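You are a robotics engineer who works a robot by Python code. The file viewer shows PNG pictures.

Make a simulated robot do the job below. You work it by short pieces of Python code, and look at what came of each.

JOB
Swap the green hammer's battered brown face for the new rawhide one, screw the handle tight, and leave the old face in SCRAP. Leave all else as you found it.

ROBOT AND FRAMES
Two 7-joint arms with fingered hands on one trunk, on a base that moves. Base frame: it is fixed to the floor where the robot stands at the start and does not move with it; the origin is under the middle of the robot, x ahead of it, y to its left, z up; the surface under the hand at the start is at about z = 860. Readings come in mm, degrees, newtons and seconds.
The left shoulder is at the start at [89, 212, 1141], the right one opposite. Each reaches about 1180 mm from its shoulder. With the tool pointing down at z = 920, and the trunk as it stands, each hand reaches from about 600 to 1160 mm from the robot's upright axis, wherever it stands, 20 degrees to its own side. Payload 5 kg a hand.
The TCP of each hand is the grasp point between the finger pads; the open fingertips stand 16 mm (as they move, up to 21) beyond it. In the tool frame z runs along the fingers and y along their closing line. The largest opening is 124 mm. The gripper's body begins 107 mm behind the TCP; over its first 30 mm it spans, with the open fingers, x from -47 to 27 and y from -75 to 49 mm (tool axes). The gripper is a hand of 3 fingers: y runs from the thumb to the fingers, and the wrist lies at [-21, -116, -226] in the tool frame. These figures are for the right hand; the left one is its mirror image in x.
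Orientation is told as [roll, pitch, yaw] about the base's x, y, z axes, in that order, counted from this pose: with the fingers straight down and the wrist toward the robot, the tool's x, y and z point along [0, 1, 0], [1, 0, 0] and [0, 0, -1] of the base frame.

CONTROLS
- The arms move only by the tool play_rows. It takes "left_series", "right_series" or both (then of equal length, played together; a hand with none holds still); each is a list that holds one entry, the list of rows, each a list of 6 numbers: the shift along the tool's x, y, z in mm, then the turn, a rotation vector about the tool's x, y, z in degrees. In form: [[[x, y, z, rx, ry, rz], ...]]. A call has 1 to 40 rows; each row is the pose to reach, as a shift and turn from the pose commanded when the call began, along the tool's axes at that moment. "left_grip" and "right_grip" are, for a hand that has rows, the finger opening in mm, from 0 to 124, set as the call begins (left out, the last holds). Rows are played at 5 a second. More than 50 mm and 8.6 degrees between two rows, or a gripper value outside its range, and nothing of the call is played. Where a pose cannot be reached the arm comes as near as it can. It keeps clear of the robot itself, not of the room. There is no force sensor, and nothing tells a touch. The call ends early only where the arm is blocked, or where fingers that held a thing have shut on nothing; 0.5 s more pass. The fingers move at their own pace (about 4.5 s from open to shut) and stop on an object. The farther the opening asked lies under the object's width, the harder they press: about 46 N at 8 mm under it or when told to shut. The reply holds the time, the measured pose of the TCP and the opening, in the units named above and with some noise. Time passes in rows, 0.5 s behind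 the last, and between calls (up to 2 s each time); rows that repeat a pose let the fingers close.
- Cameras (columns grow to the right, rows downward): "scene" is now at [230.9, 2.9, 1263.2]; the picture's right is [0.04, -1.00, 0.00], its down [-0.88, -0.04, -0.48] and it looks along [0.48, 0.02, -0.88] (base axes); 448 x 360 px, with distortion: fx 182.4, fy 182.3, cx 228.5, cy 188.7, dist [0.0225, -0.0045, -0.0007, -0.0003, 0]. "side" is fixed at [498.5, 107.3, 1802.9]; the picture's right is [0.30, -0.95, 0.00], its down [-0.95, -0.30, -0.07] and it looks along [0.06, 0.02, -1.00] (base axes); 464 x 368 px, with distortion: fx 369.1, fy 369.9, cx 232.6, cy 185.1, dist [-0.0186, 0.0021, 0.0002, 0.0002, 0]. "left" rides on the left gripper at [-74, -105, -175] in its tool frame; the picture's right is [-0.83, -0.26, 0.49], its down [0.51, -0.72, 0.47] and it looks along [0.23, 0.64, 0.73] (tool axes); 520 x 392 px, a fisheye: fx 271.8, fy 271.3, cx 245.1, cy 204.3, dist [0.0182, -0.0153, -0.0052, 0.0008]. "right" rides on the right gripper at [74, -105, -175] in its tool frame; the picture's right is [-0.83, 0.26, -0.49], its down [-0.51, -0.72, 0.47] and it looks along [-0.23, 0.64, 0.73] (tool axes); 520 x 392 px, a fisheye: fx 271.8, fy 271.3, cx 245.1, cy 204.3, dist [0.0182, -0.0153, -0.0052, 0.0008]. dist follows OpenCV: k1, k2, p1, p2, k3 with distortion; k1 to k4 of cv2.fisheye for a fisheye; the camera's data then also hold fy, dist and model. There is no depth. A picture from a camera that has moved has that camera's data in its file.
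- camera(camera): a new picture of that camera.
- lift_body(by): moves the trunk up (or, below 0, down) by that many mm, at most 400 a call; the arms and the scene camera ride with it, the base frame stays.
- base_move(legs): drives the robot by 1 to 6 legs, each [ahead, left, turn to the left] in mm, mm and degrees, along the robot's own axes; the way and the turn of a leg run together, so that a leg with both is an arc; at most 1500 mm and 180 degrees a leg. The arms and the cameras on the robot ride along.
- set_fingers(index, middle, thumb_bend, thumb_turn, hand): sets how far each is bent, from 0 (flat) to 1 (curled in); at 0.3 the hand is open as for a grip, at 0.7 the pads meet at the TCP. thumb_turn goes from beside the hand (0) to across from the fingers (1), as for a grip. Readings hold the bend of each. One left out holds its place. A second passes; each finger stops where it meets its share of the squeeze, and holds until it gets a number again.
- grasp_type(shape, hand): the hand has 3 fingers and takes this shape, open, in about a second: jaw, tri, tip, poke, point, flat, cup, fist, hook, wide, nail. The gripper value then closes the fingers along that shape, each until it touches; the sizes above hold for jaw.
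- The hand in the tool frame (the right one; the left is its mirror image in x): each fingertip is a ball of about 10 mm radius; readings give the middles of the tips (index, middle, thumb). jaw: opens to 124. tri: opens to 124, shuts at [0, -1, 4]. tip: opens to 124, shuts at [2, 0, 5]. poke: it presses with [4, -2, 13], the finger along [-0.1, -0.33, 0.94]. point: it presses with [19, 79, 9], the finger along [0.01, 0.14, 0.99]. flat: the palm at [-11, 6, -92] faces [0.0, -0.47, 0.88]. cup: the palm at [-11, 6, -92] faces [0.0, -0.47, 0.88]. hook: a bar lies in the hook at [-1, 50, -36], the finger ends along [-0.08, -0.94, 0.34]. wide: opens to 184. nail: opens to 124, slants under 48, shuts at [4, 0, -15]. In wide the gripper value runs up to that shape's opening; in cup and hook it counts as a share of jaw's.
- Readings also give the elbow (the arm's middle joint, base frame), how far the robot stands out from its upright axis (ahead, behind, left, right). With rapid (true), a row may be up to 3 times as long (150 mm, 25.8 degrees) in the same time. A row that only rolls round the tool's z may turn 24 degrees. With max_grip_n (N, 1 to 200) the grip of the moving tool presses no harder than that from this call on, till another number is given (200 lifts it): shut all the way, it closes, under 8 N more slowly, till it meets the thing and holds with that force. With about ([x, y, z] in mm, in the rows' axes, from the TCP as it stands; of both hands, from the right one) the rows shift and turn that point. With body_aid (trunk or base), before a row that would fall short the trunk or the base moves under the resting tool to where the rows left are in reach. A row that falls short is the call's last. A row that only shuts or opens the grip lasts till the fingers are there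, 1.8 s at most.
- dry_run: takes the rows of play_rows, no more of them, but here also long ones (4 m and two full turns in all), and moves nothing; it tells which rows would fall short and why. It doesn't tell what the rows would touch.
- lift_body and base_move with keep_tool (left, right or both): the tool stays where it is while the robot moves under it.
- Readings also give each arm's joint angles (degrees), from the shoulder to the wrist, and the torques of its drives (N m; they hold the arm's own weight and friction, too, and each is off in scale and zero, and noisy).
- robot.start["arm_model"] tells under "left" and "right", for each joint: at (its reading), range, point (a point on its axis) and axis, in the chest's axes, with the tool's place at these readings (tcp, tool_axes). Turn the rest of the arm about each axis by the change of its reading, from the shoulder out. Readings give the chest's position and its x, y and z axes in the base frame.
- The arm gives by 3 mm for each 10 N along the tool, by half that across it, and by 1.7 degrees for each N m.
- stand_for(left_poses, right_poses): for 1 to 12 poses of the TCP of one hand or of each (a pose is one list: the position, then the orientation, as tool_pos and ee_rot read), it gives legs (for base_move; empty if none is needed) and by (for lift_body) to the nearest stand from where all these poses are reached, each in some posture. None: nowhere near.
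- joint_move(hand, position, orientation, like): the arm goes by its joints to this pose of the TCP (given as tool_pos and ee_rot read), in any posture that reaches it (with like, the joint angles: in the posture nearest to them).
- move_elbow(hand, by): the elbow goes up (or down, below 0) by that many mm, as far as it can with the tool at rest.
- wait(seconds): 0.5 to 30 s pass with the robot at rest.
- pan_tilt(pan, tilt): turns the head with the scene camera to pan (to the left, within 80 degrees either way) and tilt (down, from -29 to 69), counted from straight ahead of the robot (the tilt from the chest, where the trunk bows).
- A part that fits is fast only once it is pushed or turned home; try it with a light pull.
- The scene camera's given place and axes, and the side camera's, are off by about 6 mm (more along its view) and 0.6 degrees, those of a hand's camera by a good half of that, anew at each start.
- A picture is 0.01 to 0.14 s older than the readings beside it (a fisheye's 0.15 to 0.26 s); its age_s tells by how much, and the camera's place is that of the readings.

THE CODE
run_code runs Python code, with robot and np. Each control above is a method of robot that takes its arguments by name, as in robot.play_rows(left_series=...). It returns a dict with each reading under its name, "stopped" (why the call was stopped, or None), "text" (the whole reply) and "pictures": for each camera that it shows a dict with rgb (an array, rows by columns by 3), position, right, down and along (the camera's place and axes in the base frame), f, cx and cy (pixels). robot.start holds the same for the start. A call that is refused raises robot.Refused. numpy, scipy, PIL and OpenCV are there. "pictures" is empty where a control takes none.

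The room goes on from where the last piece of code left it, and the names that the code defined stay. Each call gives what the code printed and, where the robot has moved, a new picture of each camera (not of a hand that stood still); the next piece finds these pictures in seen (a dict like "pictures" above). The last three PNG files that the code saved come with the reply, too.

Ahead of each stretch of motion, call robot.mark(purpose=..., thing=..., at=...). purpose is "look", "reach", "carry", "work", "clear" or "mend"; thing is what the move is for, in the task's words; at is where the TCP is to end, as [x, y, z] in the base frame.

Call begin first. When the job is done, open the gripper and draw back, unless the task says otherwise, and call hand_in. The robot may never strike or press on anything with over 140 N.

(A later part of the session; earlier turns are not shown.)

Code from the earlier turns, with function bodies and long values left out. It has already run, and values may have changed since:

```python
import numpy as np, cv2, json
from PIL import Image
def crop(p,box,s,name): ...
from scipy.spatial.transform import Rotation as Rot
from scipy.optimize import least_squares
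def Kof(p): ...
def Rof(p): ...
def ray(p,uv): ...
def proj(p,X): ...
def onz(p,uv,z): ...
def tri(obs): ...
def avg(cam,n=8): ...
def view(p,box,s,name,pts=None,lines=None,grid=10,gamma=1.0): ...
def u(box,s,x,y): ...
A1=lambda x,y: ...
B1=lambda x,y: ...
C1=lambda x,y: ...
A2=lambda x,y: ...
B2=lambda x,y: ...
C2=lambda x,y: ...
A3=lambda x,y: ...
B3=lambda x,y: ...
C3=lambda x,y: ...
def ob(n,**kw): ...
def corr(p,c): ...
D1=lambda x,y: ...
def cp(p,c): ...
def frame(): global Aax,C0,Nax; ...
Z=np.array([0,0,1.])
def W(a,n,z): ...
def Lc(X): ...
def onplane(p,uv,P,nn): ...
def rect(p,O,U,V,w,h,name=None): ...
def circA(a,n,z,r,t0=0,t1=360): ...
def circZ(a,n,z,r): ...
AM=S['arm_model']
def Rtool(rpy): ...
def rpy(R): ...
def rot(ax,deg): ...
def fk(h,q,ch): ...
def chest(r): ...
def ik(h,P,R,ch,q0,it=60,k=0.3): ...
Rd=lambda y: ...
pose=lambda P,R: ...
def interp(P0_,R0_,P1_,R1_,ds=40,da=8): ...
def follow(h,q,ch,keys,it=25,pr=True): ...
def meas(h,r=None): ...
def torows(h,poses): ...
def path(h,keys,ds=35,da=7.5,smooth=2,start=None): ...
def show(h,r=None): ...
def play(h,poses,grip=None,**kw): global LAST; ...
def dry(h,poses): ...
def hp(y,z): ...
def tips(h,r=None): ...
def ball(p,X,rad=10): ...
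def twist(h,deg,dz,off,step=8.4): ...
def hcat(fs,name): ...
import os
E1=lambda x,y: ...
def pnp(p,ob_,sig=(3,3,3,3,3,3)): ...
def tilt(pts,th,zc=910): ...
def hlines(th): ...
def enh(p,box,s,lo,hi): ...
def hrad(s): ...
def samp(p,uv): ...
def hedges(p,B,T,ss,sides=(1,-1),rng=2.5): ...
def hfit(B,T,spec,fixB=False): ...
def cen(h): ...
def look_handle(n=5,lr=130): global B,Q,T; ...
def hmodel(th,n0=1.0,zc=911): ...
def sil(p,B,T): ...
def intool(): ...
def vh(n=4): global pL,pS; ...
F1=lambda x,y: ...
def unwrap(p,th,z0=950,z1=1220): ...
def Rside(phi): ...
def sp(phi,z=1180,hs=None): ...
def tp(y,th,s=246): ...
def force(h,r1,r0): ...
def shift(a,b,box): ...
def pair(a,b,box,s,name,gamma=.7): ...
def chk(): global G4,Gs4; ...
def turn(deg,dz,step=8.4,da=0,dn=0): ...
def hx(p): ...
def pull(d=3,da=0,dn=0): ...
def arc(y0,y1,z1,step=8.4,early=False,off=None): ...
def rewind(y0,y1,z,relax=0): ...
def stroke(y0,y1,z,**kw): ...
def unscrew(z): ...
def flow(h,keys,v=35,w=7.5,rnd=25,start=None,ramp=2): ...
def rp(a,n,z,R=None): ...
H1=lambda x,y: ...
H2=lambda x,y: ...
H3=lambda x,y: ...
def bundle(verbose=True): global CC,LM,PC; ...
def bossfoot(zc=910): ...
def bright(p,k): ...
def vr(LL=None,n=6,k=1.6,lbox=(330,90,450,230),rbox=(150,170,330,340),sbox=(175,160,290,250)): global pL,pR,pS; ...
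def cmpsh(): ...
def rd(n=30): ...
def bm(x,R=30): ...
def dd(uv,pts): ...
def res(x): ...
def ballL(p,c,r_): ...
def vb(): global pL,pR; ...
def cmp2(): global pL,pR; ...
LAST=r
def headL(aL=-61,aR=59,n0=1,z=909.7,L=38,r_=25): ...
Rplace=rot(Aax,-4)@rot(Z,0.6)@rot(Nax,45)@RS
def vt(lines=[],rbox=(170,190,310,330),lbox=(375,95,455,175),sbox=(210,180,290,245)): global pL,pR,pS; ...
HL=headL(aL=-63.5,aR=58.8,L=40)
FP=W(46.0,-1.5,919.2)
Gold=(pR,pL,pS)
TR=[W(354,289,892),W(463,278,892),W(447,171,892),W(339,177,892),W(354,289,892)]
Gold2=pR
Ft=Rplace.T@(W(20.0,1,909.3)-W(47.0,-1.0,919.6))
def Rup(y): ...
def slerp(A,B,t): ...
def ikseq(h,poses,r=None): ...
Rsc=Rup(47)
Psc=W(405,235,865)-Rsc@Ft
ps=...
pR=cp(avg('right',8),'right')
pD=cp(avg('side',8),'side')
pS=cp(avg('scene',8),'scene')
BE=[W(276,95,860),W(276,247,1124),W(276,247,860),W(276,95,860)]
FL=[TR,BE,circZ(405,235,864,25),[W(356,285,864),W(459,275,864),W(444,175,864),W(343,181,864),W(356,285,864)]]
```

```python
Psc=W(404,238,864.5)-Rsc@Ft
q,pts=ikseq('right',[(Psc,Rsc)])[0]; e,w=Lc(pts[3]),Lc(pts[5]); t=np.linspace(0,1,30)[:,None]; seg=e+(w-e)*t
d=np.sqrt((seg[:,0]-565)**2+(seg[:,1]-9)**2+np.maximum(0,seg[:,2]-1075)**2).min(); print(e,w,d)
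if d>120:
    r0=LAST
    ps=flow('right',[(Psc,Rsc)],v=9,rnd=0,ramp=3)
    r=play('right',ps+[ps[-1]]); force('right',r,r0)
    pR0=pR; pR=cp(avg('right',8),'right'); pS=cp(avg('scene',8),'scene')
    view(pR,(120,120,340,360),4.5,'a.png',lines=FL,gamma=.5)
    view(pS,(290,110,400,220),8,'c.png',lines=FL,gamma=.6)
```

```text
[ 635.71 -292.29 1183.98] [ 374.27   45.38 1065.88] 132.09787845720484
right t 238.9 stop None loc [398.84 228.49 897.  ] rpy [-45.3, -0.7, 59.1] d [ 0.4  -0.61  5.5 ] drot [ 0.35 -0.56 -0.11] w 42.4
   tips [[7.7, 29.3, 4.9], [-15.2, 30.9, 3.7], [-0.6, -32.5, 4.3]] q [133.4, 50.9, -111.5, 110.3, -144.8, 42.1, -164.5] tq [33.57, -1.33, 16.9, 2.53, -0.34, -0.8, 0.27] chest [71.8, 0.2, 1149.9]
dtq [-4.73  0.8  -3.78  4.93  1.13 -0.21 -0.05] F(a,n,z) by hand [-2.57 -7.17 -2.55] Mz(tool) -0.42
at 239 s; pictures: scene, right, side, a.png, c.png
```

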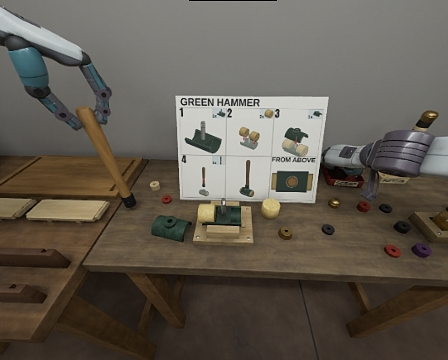

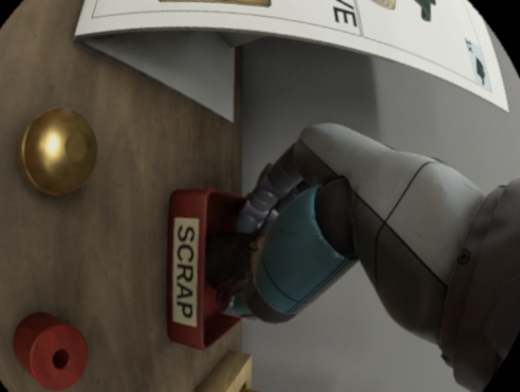

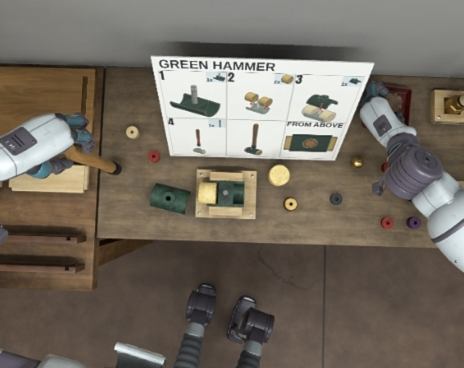

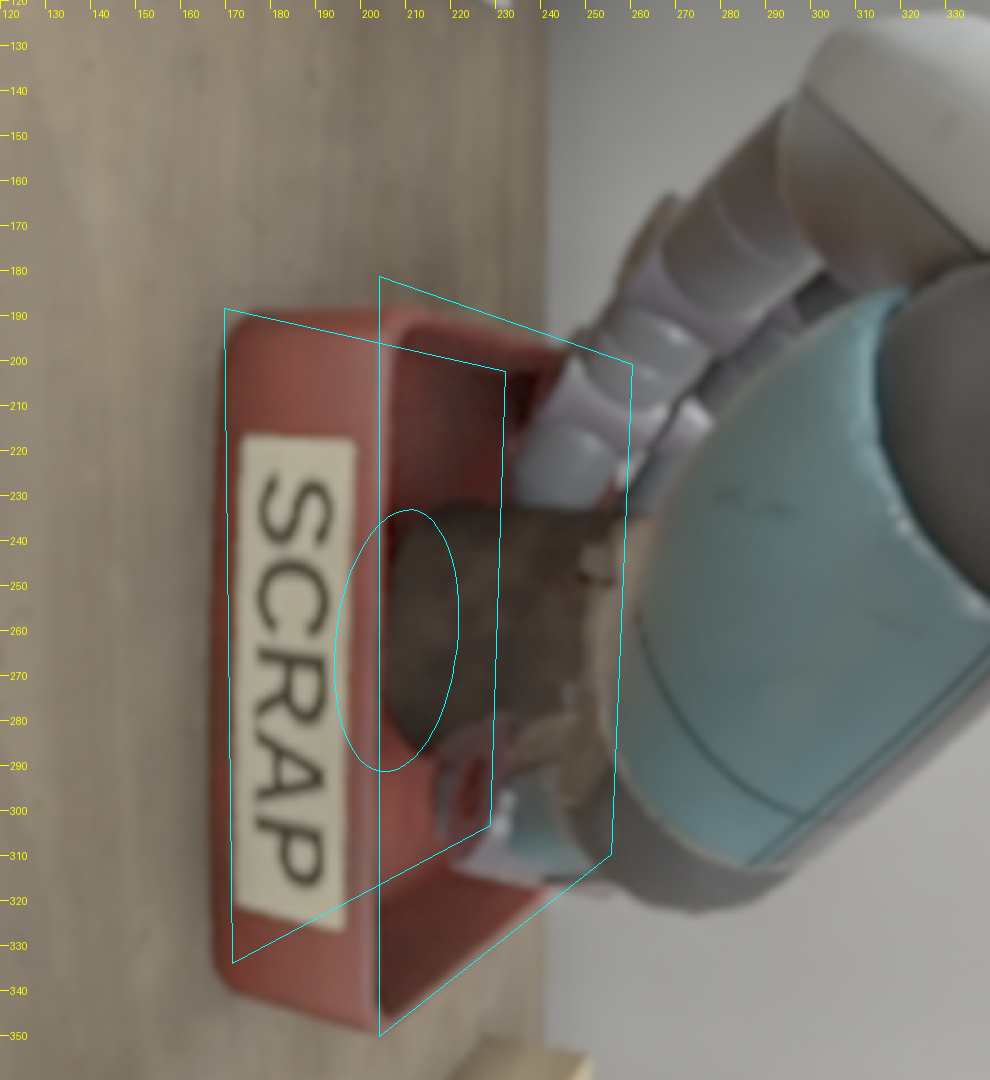

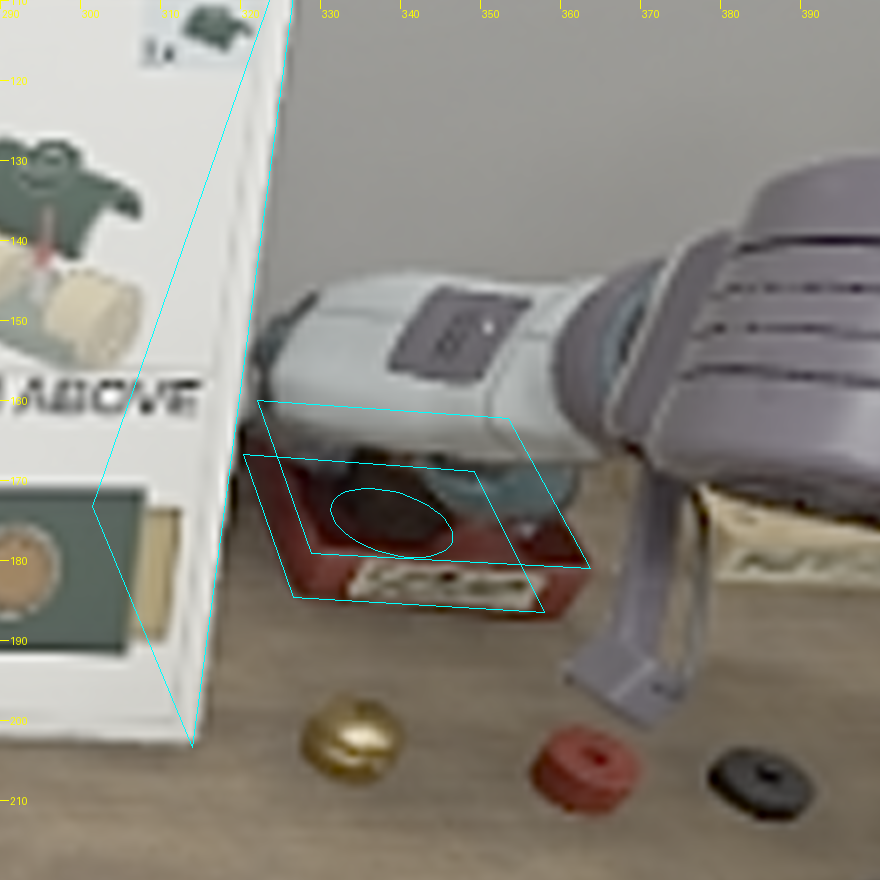

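```python
def seg(a,b,ra,rb_,n=8): return [(np.array(a)+(np.array(b)-np.array(a))*t,ra+(rb_-ra)*t) for t in np.linspace(0,1,n)]
HM=[]
for x0,x1 in ((9,14),(-16,-21)):
    HM+=seg((x0,42,5),(x0,54,-14),9,12)+seg((x0,54,-14),((x0+x1)/2,56,-45),12,13)+seg(((x0+x1)/2,56,-45),(x1,38,-100),13,17)
HM+=seg((0,-43,4),(0,-50,-20),12,14)+seg((0,-50,-20),(0,-55,-58),14,17)+seg((0,-55,-58),(5,-40,-110),17,22)
HM+=seg((14,35,-105),(14,0,-160),17,17)+seg((14,0,-160),(14,-60,-137),17,17)
def boxd(p_,lo,hi): return np.linalg.norm(np.maximum(0,np.maximum(np.array(lo)-p_,p_-np.array(hi))))
def cyld(p_,a,n,r_,zt): return np.hypot(max(0,np.hypot(p_[0]-a,p_[1]-n)-r_),max(0,p_[2]-zt))
def clear(P,R):
    o={}
    for c,r_ in HM:
        p_=Lc(P+R@c)
        for k,v in dict(rail=boxd(p_,(-40,-52,860),(40,52,904)),shell=boxd(p_,(-45,-29,860),(45,30,909)),plate=boxd(p_,(-76,-60,860),(76,60,876)),stud=cyld(p_,1,1,6.5,964),brass=cyld(p_,164,-19,18,876),board=(95+(p_[2]-860)*.576-p_[1])*.867,bench=p_[2]-860).items(): o[k]=min(o.get(k,999),v-r_)
    return {k:round(v) for k,v in o.items()}
for y in (20,30,40,50): print(y,clear(W(130.9,51.2,860)-Rup(y)@Ft,Rup(y)))
pL=cp(avg('left',10),'left'); pD=cp(avg('side',10),'side')
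NF=[circZ(130.9,51.2,860,25),circZ(130.9,51.2,900,25),HL[-1]]
view(pS,(240,190,300,245),9,'t1.png',gamma=.7,lines=NF); view(pD,(245,155,305,210),9,'t2.png',gamma=.7,lines=NF); view(pL,(370,90,430,145),9,'t3.png',gamma=.7,lines=NF)
Image.fromarray(np.hstack([np.array(Image.open(f)) for f in ('t1.png','t2.png','t3.png')])).save('c.png'); [os.remove(f) for f in ('t1.png','t2.png','t3.png')]
```

```text
20 {'rail': 20, 'shell': 28, 'plate': 26, 'stud': 6, 'brass': 8, 'board': 5, 'bench': 8}
30 {'rail': 12, 'shell': 20, 'plate': 18, 'stud': 1, 'brass': 5, 'board': 12, 'bench': 8}
40 {'rail': 7, 'shell': 11, 'plate': 10, 'stud': 8, 'brass': 4, 'board': 17, 'bench': 8}
50 {'rail': 6, 'shell': 4, 'plate': 3, 'stud': 18, 'brass': 5, 'board': 20, 'bench': 8}
at 239 s; pictures: c.png
```

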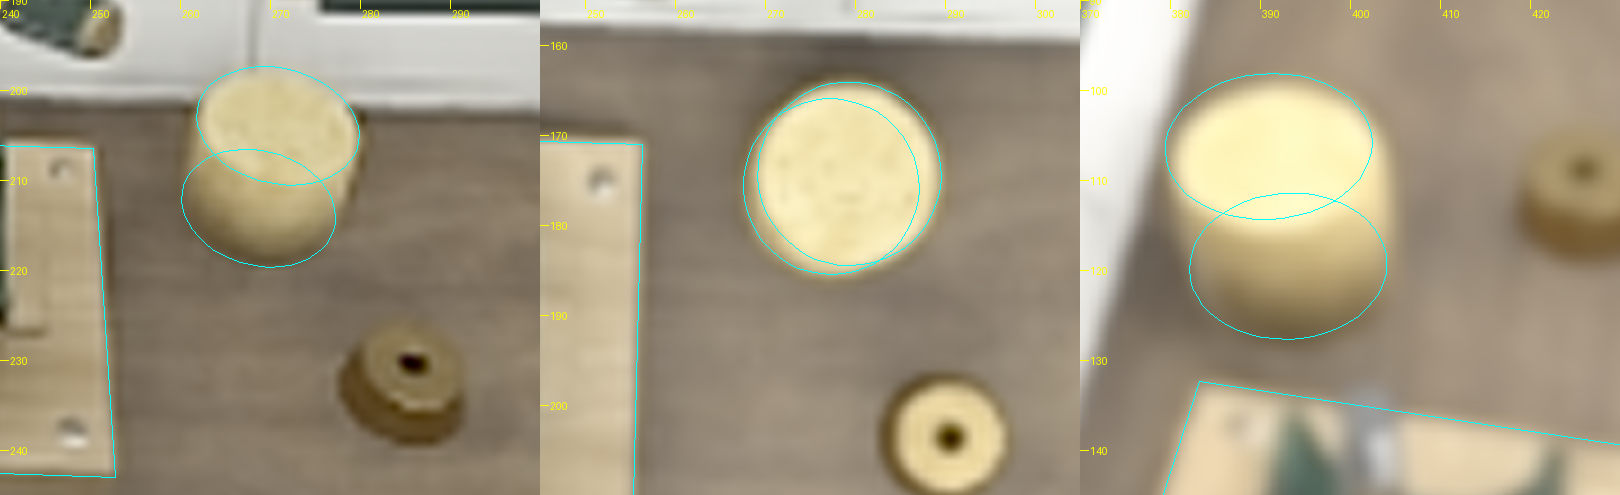

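```python
NFC=W(130.6,50.5,860)
print(AM['right']['range'])
for y in (45,60,75,90,100,110,120):
    P=NFC-Rup(y)@Ft
    q,pts=ikseq('right',flow('right',[(P+Z*60,Rup(y)),(P,Rup(y))],v=50))[-1]
    print(y,clear(P,Rup(y)),q.round(0),Lc(pts[3]).round(0),Lc(pts[5]).round(0))
```

```text
[[-66.0, 170.0], [-23.0, 147.0], [-147.0, 147.0], [2.0, 144.0], [-164.0, 164.0], [-115.0, 115.0], [-172.0, 172.0]]
45 {'rail': 6, 'shell': 6, 'plate': 6, 'stud': 13, 'brass': 4, 'board': 19, 'bench': 8} [ 130.   29. -108.  138. -153.   86. -134.] [ 523. -150. 1174.] [  94. -141. 1061.]
60 {'rail': 7, 'shell': 1, 'plate': -1, 'stud': 27, 'brass': 7, 'board': 25, 'bench': 8} [ 129.   37. -109.  140. -157.   69. -146.] [ 571. -198. 1169.] [ 145. -144. 1061.]
75 {'rail': 12, 'shell': 6, 'plate': -1, 'stud': 44, 'brass': 14, 'board': 32, 'bench': 8} [ 130.   45. -110.  139. -155.   50. -160.] [ 609. -247. 1169.] [ 195. -134. 1061.]
90 {'rail': 22, 'shell': 16, 'plate': 1, 'stud': 54, 'brass': 23, 'board': 41, 'bench': 8} [ 134.   49. -114.  136. -145.   31. -179.] [ 629. -282. 1187.] [ 240. -111. 1061.]
100 {'rail': 29, 'shell': 24, 'plate': 3, 'stud': 62, 'brass': 31, 'board': 40, 'bench': 8} [ 142.   49. -123.  133. -132.   17. -194.] [ 626. -288. 1228.] [ 267.  -89. 1061.]
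110 {'rail': 32, 'shell': 27, 'plate': 7, 'stud': 67, 'brass': 39, 'board': 33, 'bench': 8} [ 157.   39. -142.  129. -125.   -4. -201.] [ 578. -268. 1327.] [ 289.  -63. 1061.]
120 {'rail': 37, 'shell': 32, 'plate': 13, 'stud': 71, 'brass': 40, 'board': 27, 'bench': 8} [ 163.   31. -152.  124. -133.  -21. -196.] [ 525. -245. 1384.] [ 306.  -34. 1061.]
at 239 s; pictures: none, as the robot has not moved
```

```python
Rpk=Rup(42); Ppk=NFC-Rpk@Ft+Z*0.5; print(Lc(Ppk))
robot.mark(purpose='clear',thing="battered brown face",at=list(Psc+Z*70))
st=(Psc+Z*5,Rsc)
ps=[(Psc+Z*3,Rsc),st,st,st,st]+flow('right',[(Psc+Z*70+Aax*5,Rsc)],v=16,rnd=0,start=st)
r=play('right',ps,grip=63)
pR=cp(avg('right',4),'right'); view(pR,(100,120,340,360),4,'a.png',gamma=.5)
robot.mark(purpose='reach',thing="new rawhide face",at=list(Ppk))
ps=flow('right',[(W(408,195,992),Rsc),(W(380,55,1000),Rsc),(Ppk+Z*100+Aax*35,Rpk),(Ppk+Z*52+Aax*6,Rpk)],v=32,rnd=30,ramp=3)
r=play('right',ps+[ps[-1]])
print([Lc(t).round(1) for t in tips('right')])
pR=cp(avg('right',8),'right'); pL=cp(avg('left',8),'left'); pD=cp(avg('side',8),'side'); pS=cp(avg('scene',8),'scene')
NF=[circZ(130.6,50.5,860,25),circZ(130.6,50.5,900,25),HL[-1]]
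view(pR,(80,140,320,360),4.5,'b.png',lines=NF,gamma=.6)
P,R=meas('right')
def hb(p_): return [ballL(p_,P+R@c,r_) for c,r_ in HM[::3]]
view(pS,(195,130,315,250),6,'t1.png',gamma=.7,lines=hb(pS)); view(pD,(195,135,315,255),6,'t2.png',gamma=.7,lines=hb(pD))
Image.fromarray(np.hstack([np.array(Image.open(f)) for f in ('t1.png','t2.png')])).save('c.png'); [os.remove(f) for f in ('t1.png','t2.png')]
```

```text
[124.28  42.12 887.5 ]
right t 241.7 stop None loc [402.95 230.57 961.4 ] rpy [-45.3, -0.1, 59.3] d [-0.49  1.47 -0.1 ] drot [-0.16 -0.26  0.09] w 64.2
   tips [[8.5, 41.2, 5.7], [-15.0, 40.8, 3.4], [-0.2, -42.4, 4.4]] q [140.3, 51.4, -112.0, 110.6, -135.2, 42.9, -170.4] tq [38.66, -2.76, 19.18, -2.29, -1.26, -0.9, 0.04] chest [72.8, -0.4, 1150.3]
right t 245.8 stop None loc [129.83  42.85 940.2 ] rpy [-44.9, -0.2, 54.3] d [-0.46  0.73  0.7 ] drot [0.13 0.03 0.09] w 64.2
   tips [[8.5, 41.2, 5.7], [-15.0, 40.8, 3.4], [-0.2, -42.4, 4.4]] q [138.3, 28.1, -107.9, 138.4, -144.4, 86.2, -130.9] tq [35.03, 4.03, 15.76, 0.36, -1.86, 0.3, 0.05] chest [72.8, -0.6, 1150.1]
[array([102.4,  73.7, 930.3]), array([114.4,  82.8, 948.5]), array([158.9,  11.8, 937.1])]
at 246 s; pictures: scene, right, side, a.png, b.png, c.png
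```

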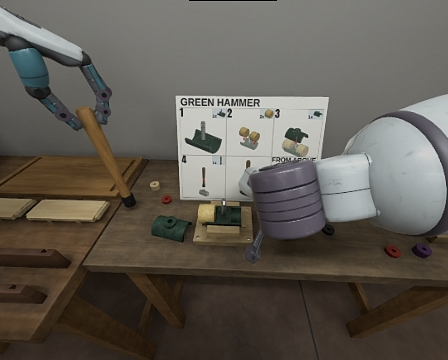

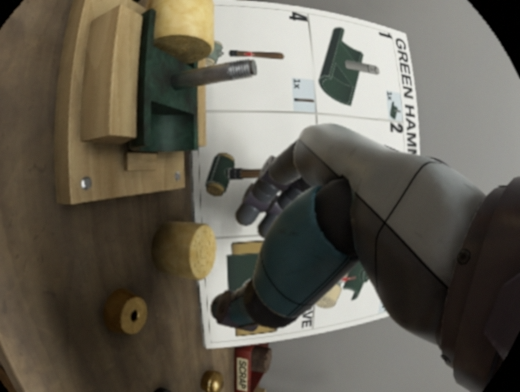

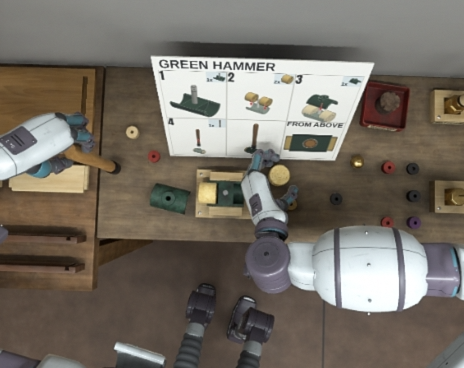

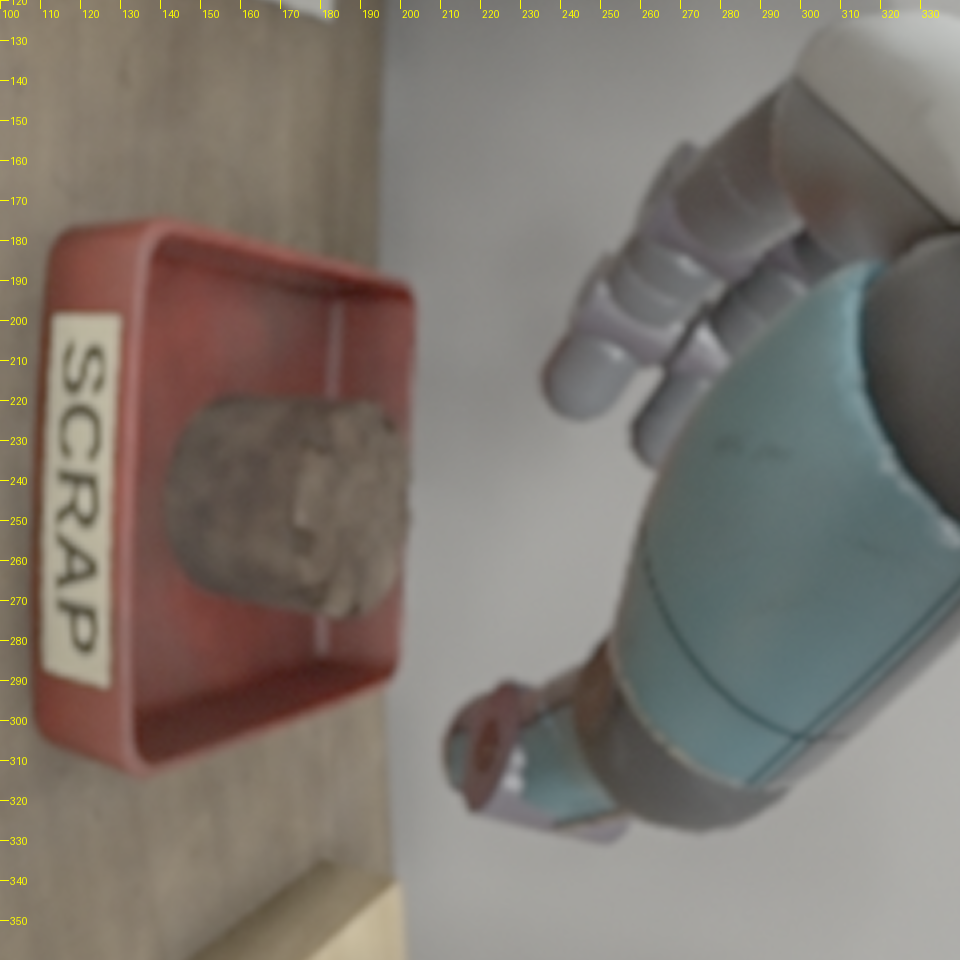

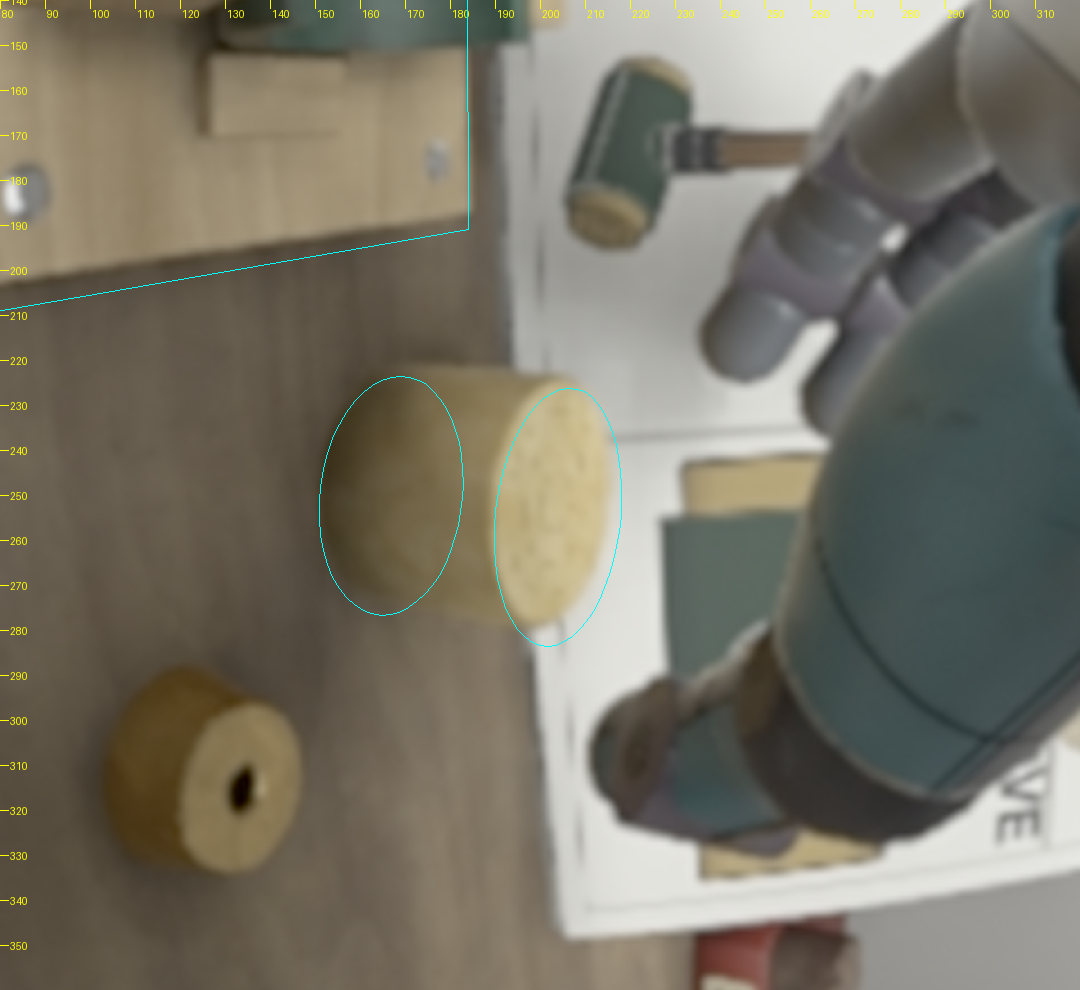

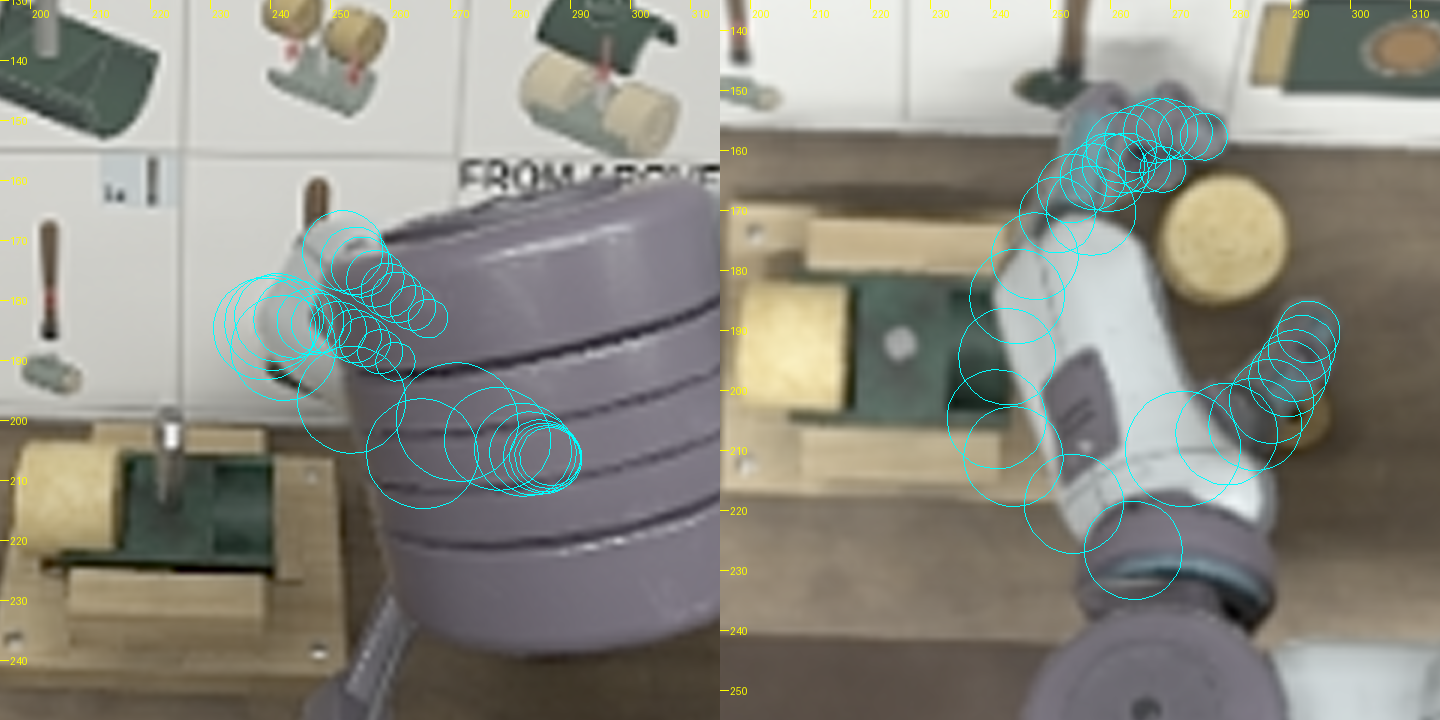

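```python
print(Lc(W(0,0,0)+np.array(pR['down'])))
r0=LAST
Ppk=NFC-Rpk@Ft+Z*0.0-Aax*2.0-Nax*0.5
ps=flow('right',[(Ppk+Z*25,Rpk),(Ppk,Rpk)],v=8,rnd=10,ramp=2)
r=play('right',ps+[ps[-1]]); rf=r; force('right',r,r0)
Fax=Rplace.T@Aax
def faceL(P,R,ft=None,ax=None,r_=25,L=40):
    c=P+R@(Ft if ft is None else ft); d=R@(Fax if ax is None else ax); u=np.cross(d,R[:,1]); u/=np.linalg.norm(u); v=np.cross(d,u)
    return [[c+d*l+r_*(np.cos(t)*u+np.sin(t)*v) for t in np.linspace(0,2*np.pi,60)] for l in (0,L)]
vt(faceL(*meas('right')),lbox=(360,70,450,165),sbox=(210,170,300,245))
pair(Gold2,pR,(170,190,290,330),6,'c.png')
```

```text
[ 0.99 -0.13  0.02]
right t 248.1 stop None loc [121.53  42.87 887.7 ] rpy [-44.9, -0.2, 54.3] d [-0.75  1.24  0.7 ] drot [0.13 0.03 0.09] w 64.2
   tips [[8.5, 41.2, 5.7], [-15.0, 40.8, 3.4], [-0.2, -42.4, 4.4]] q [133.7, 25.7, -111.7, 137.1, -151.1, 87.3, -128.2] tq [35.43, 1.79, 15.47, 1.26, -1.94, 0.41, 0.28] chest [72.8, -0.4, 1150.0]
dtq [ 0.4  -2.24 -0.29  0.9  -0.08  0.11  0.23] F(a,n,z) by hand [-0.66 -1.9   1.36] Mz(tool) 0.26
at 248 s; pictures: scene, right, side, a.png, b.png, c.png
```

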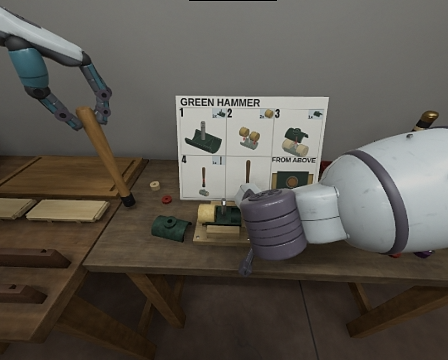

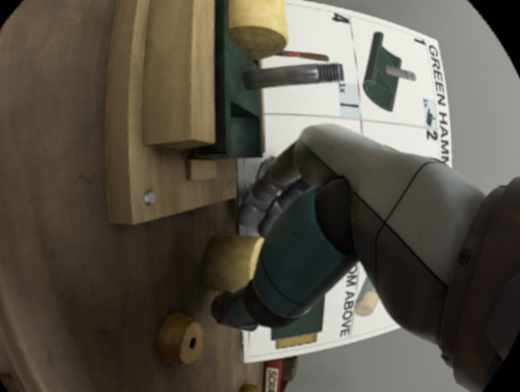

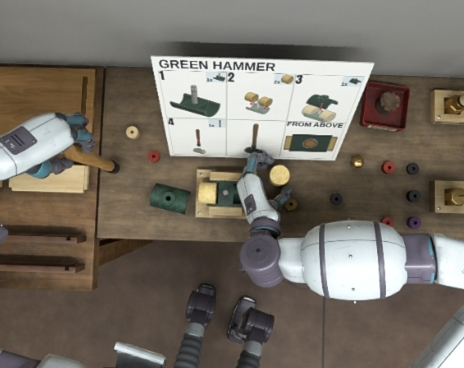

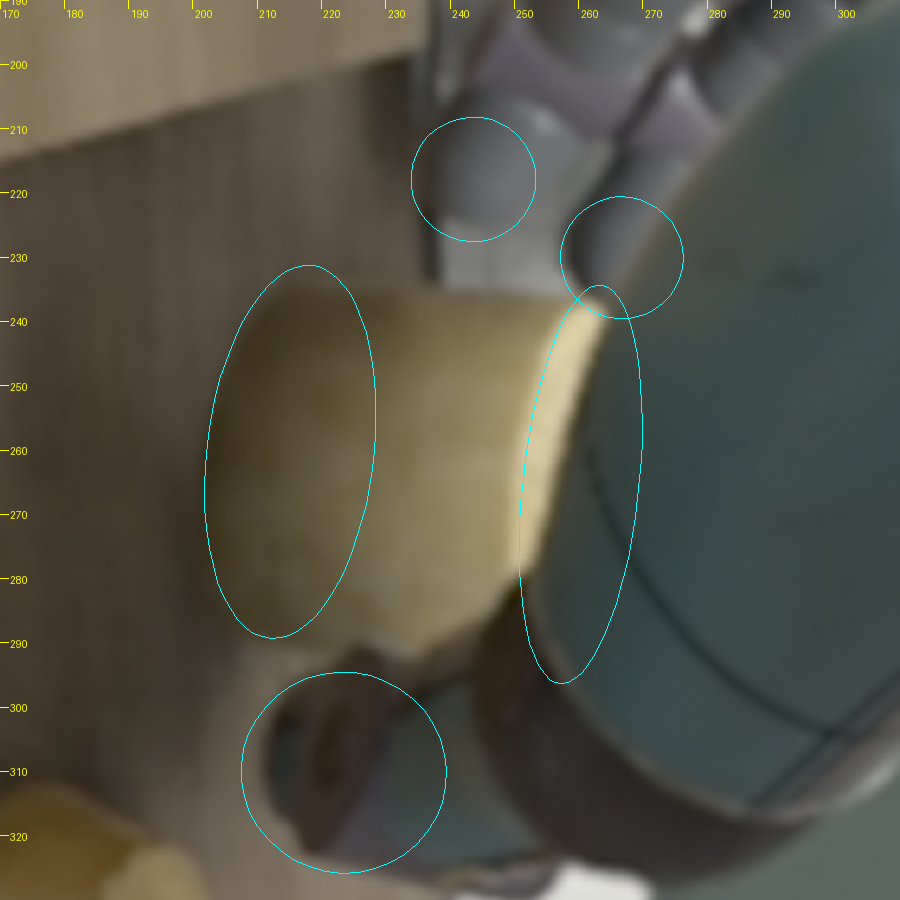

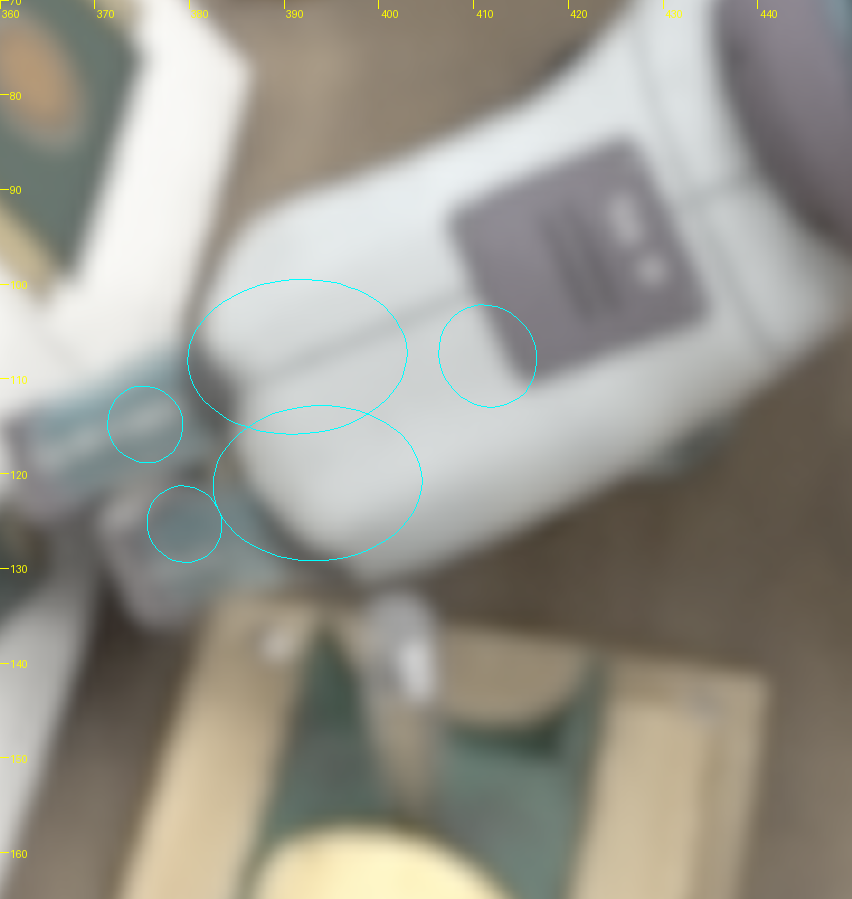

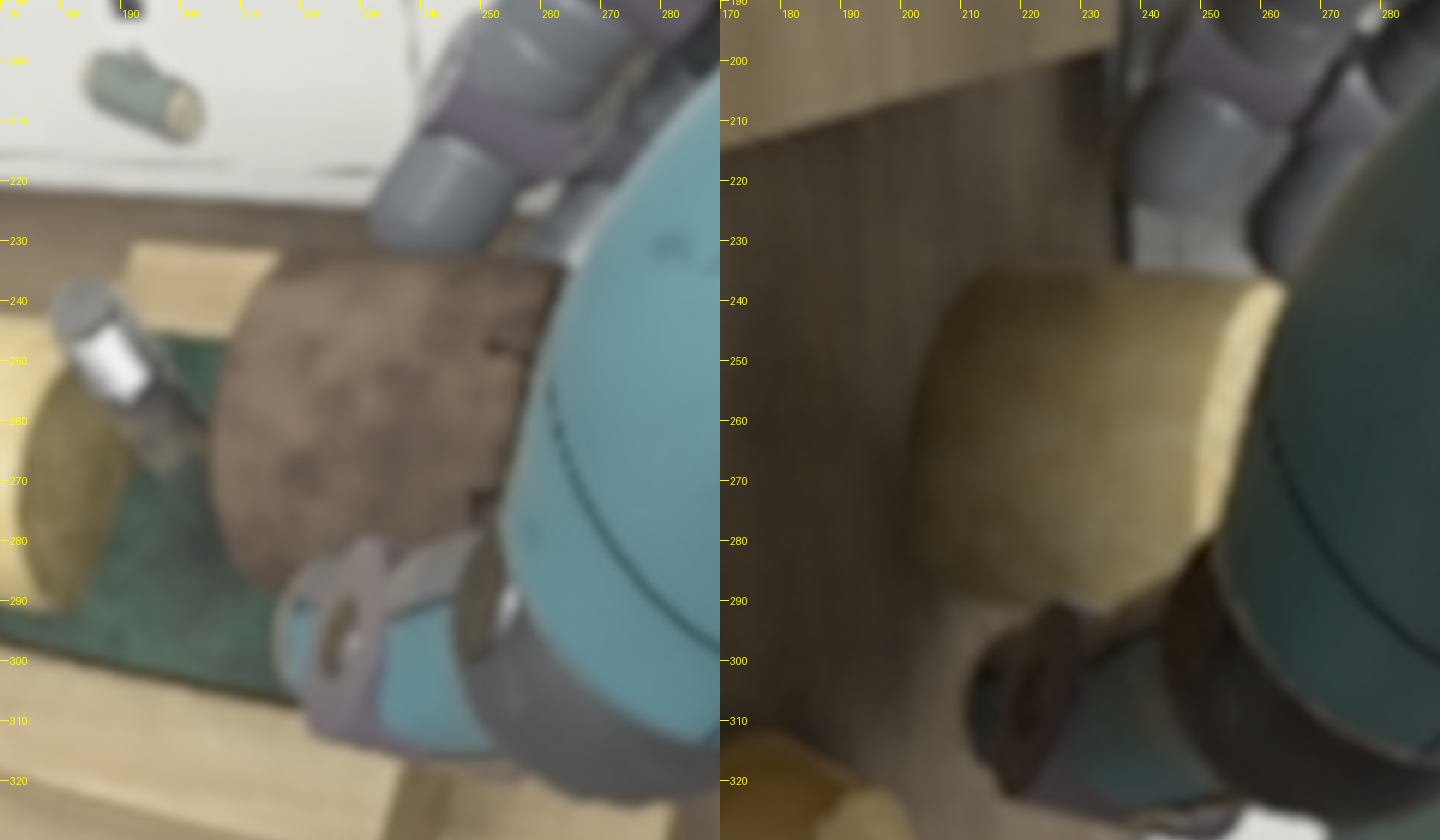

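```python
Ppk=Ppk+Aax*1.5-Z*1.0
r=play('right',[(Ppk,Rpk)]*8,grip=38,max_grip_n=12); rb=r
print([Lc(t).round(1) for t in tips('right')])
Gnew0=cp(avg('right',8),'right')
robot.mark(purpose='carry',thing="new rawhide face",at=list(FP))
ps=flow('right',[(Ppk+Z*30+Aax*3,Rpk)],v=8,rnd=0)
r=play('right',ps+[ps[-1]])
pR=cp(avg('right',8),'right'); Gnew=pR
pair(Gnew0,pR,(170,190,290,330),6,'a.png',gamma=.5)
view(pR,(120,0,360,200),5.5,'b.png',gamma=.55)
```

```text
right t 249.8 stop None loc [122.38  43.67 885.5 ] rpy [-44.9, -0.2, 54.3] d [-1.41  2.05 -0.5 ] drot [0.13 0.03 0.09] w 43.4
   tips [[7.4, 30.0, 4.6], [-15.7, 32.8, 4.7], [-0.6, -31.3, 3.2]] q [133.6, 25.8, -111.9, 137.1, -151.2, 87.2, -128.2] tq [35.92, 2.7, 15.94, 1.33, -2.01, 0.49, 0.12] chest [72.8, -0.5, 1150.0]
[array([102. ,  65.8, 877.1]), array([113.1,  78.3, 893.4]), array([144.1,  21. , 883.5])]
right t 251.3 stop None loc [127.    41.25 915.5 ] rpy [-44.9, -0.2, 54.3] d [ 0.21 -0.38 -0.5 ] drot [0.13 0.03 0.09] w 43.2
   tips [[7.4, 30.0, 4.6], [-15.7, 32.8, 4.7], [-0.6, -31.3, 3.2]] q [136.2, 27.1, -109.5, 138.0, -147.5, 86.7, -129.7] tq [34.74, 2.43, 15.46, 0.4, -2.16, 0.64, 0.27] chest [72.9, -0.4, 1150.0]
at 251 s; pictures: scene, right, side, a.png, b.png
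```

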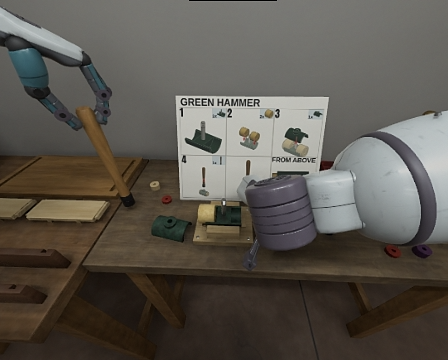

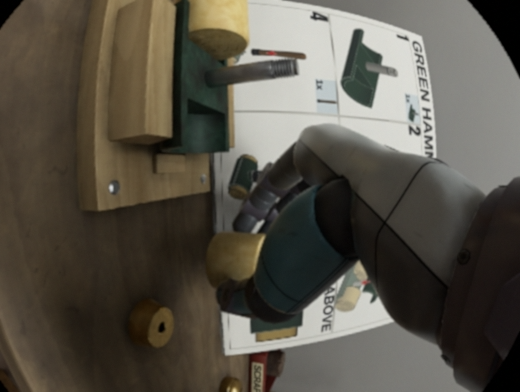

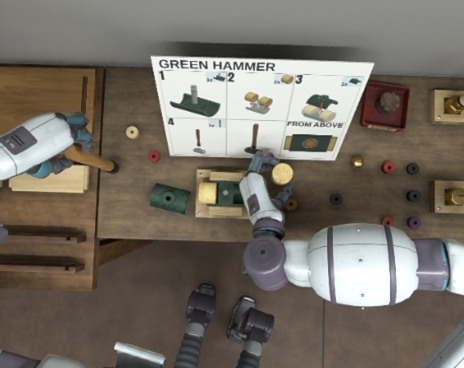

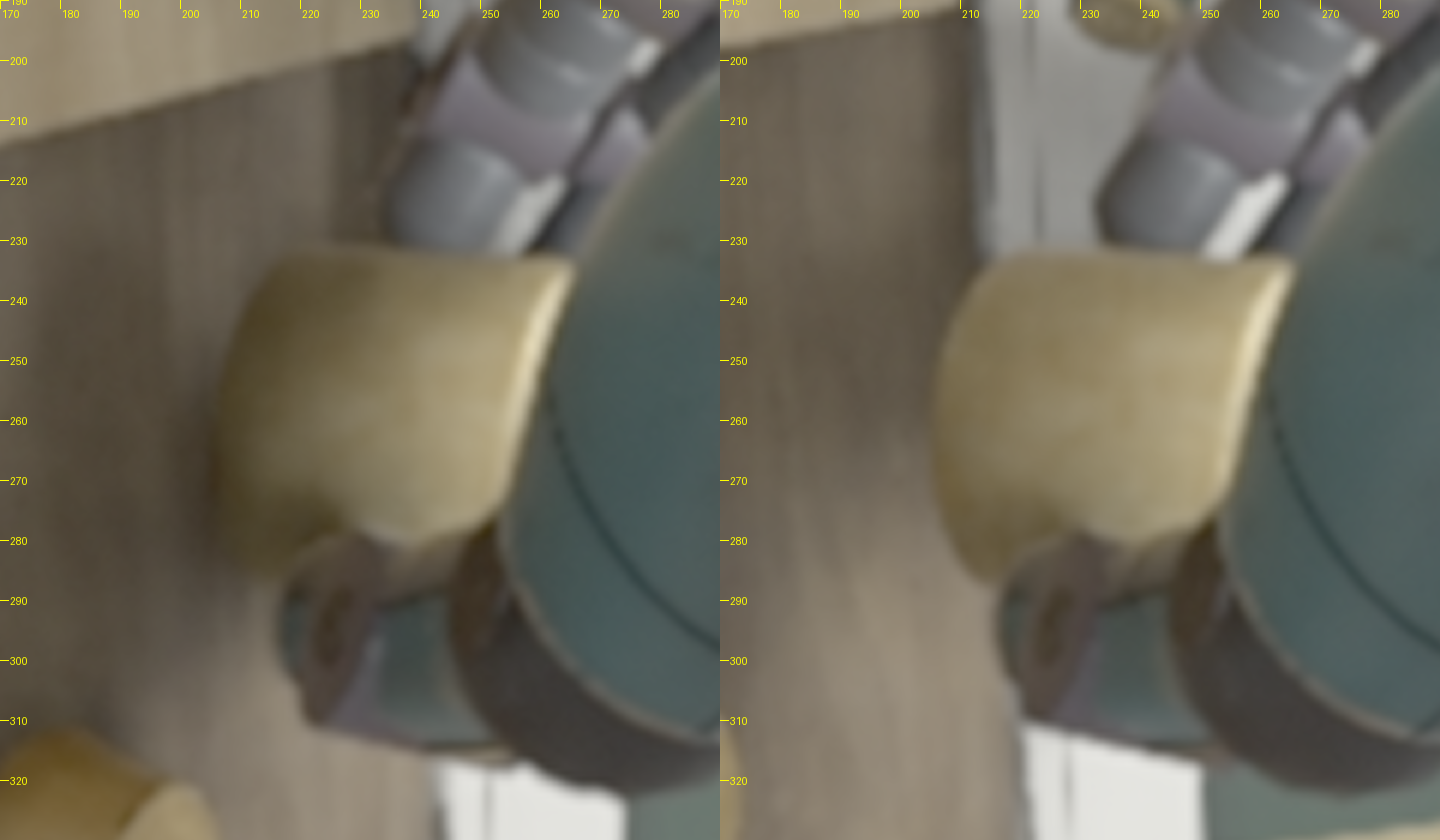

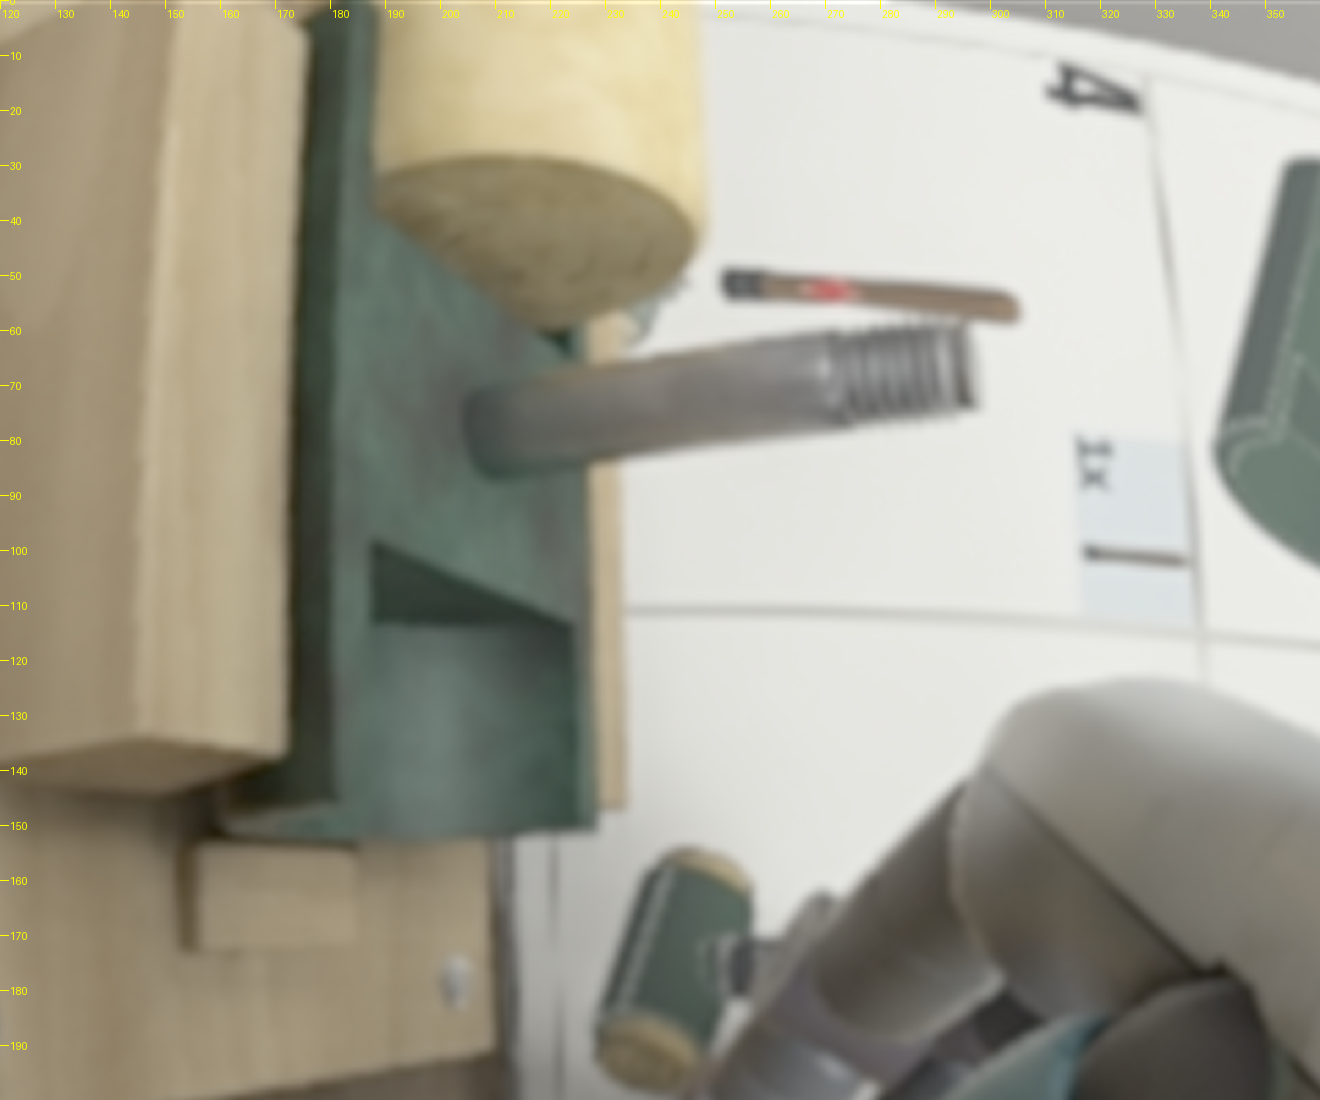

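```python
ps=flow('right',[(W(122,35,950),slerp(Rpk,Rplace,.15)),(W(62,0,965),Rplace),(W(50,-1.5,950),Rplace),(W(49.5,-1.5,938),Rplace)],v=16,w=7.8,rnd=14,ramp=2)
print([min(clear(*p_).values()) for p_ in ps]); dry('right',ps)
r=play('right',ps+[ps[-1]]); rf=r
vt(HL[4:]); pair(Gold2,pR,(160,190,290,330),5.5,'a.png')
```

```text
[27, 39, 51, 55, 57, 55, 54, 53, 52, 51, 47, 46, 43, 35, 22, 14, 11]
17 every row is in reach
right fingertips at the last pose, as now bent (base frame): [[566.0, 99.0, 938.0], [573.0, 83.0, 921.0], [509.0, 76.0, 938.0]]
right t 255.4 stop None loc [ 48.18  -0.09 937.7 ] rpy [45.3, 3.3, 15.4] d [-1.32  1.41 -0.3 ] drot [ 0.29  0.08 -0.01] w 41.7
   tips [[9.2, 28.9, 4.9], [-14.4, 32.8, 4.5], [-0.5, -32.0, 3.2]] q [109.5, 49.4, -83.1, 136.6, -127.8, 47.4, -81.3] tq [32.04, 5.72, 17.02, 3.57, -0.97, -1.54, -0.07] chest [72.8, -0.4, 1150.6]
at 255 s; pictures: scene, right, side, b.png, c.png, a.png
```

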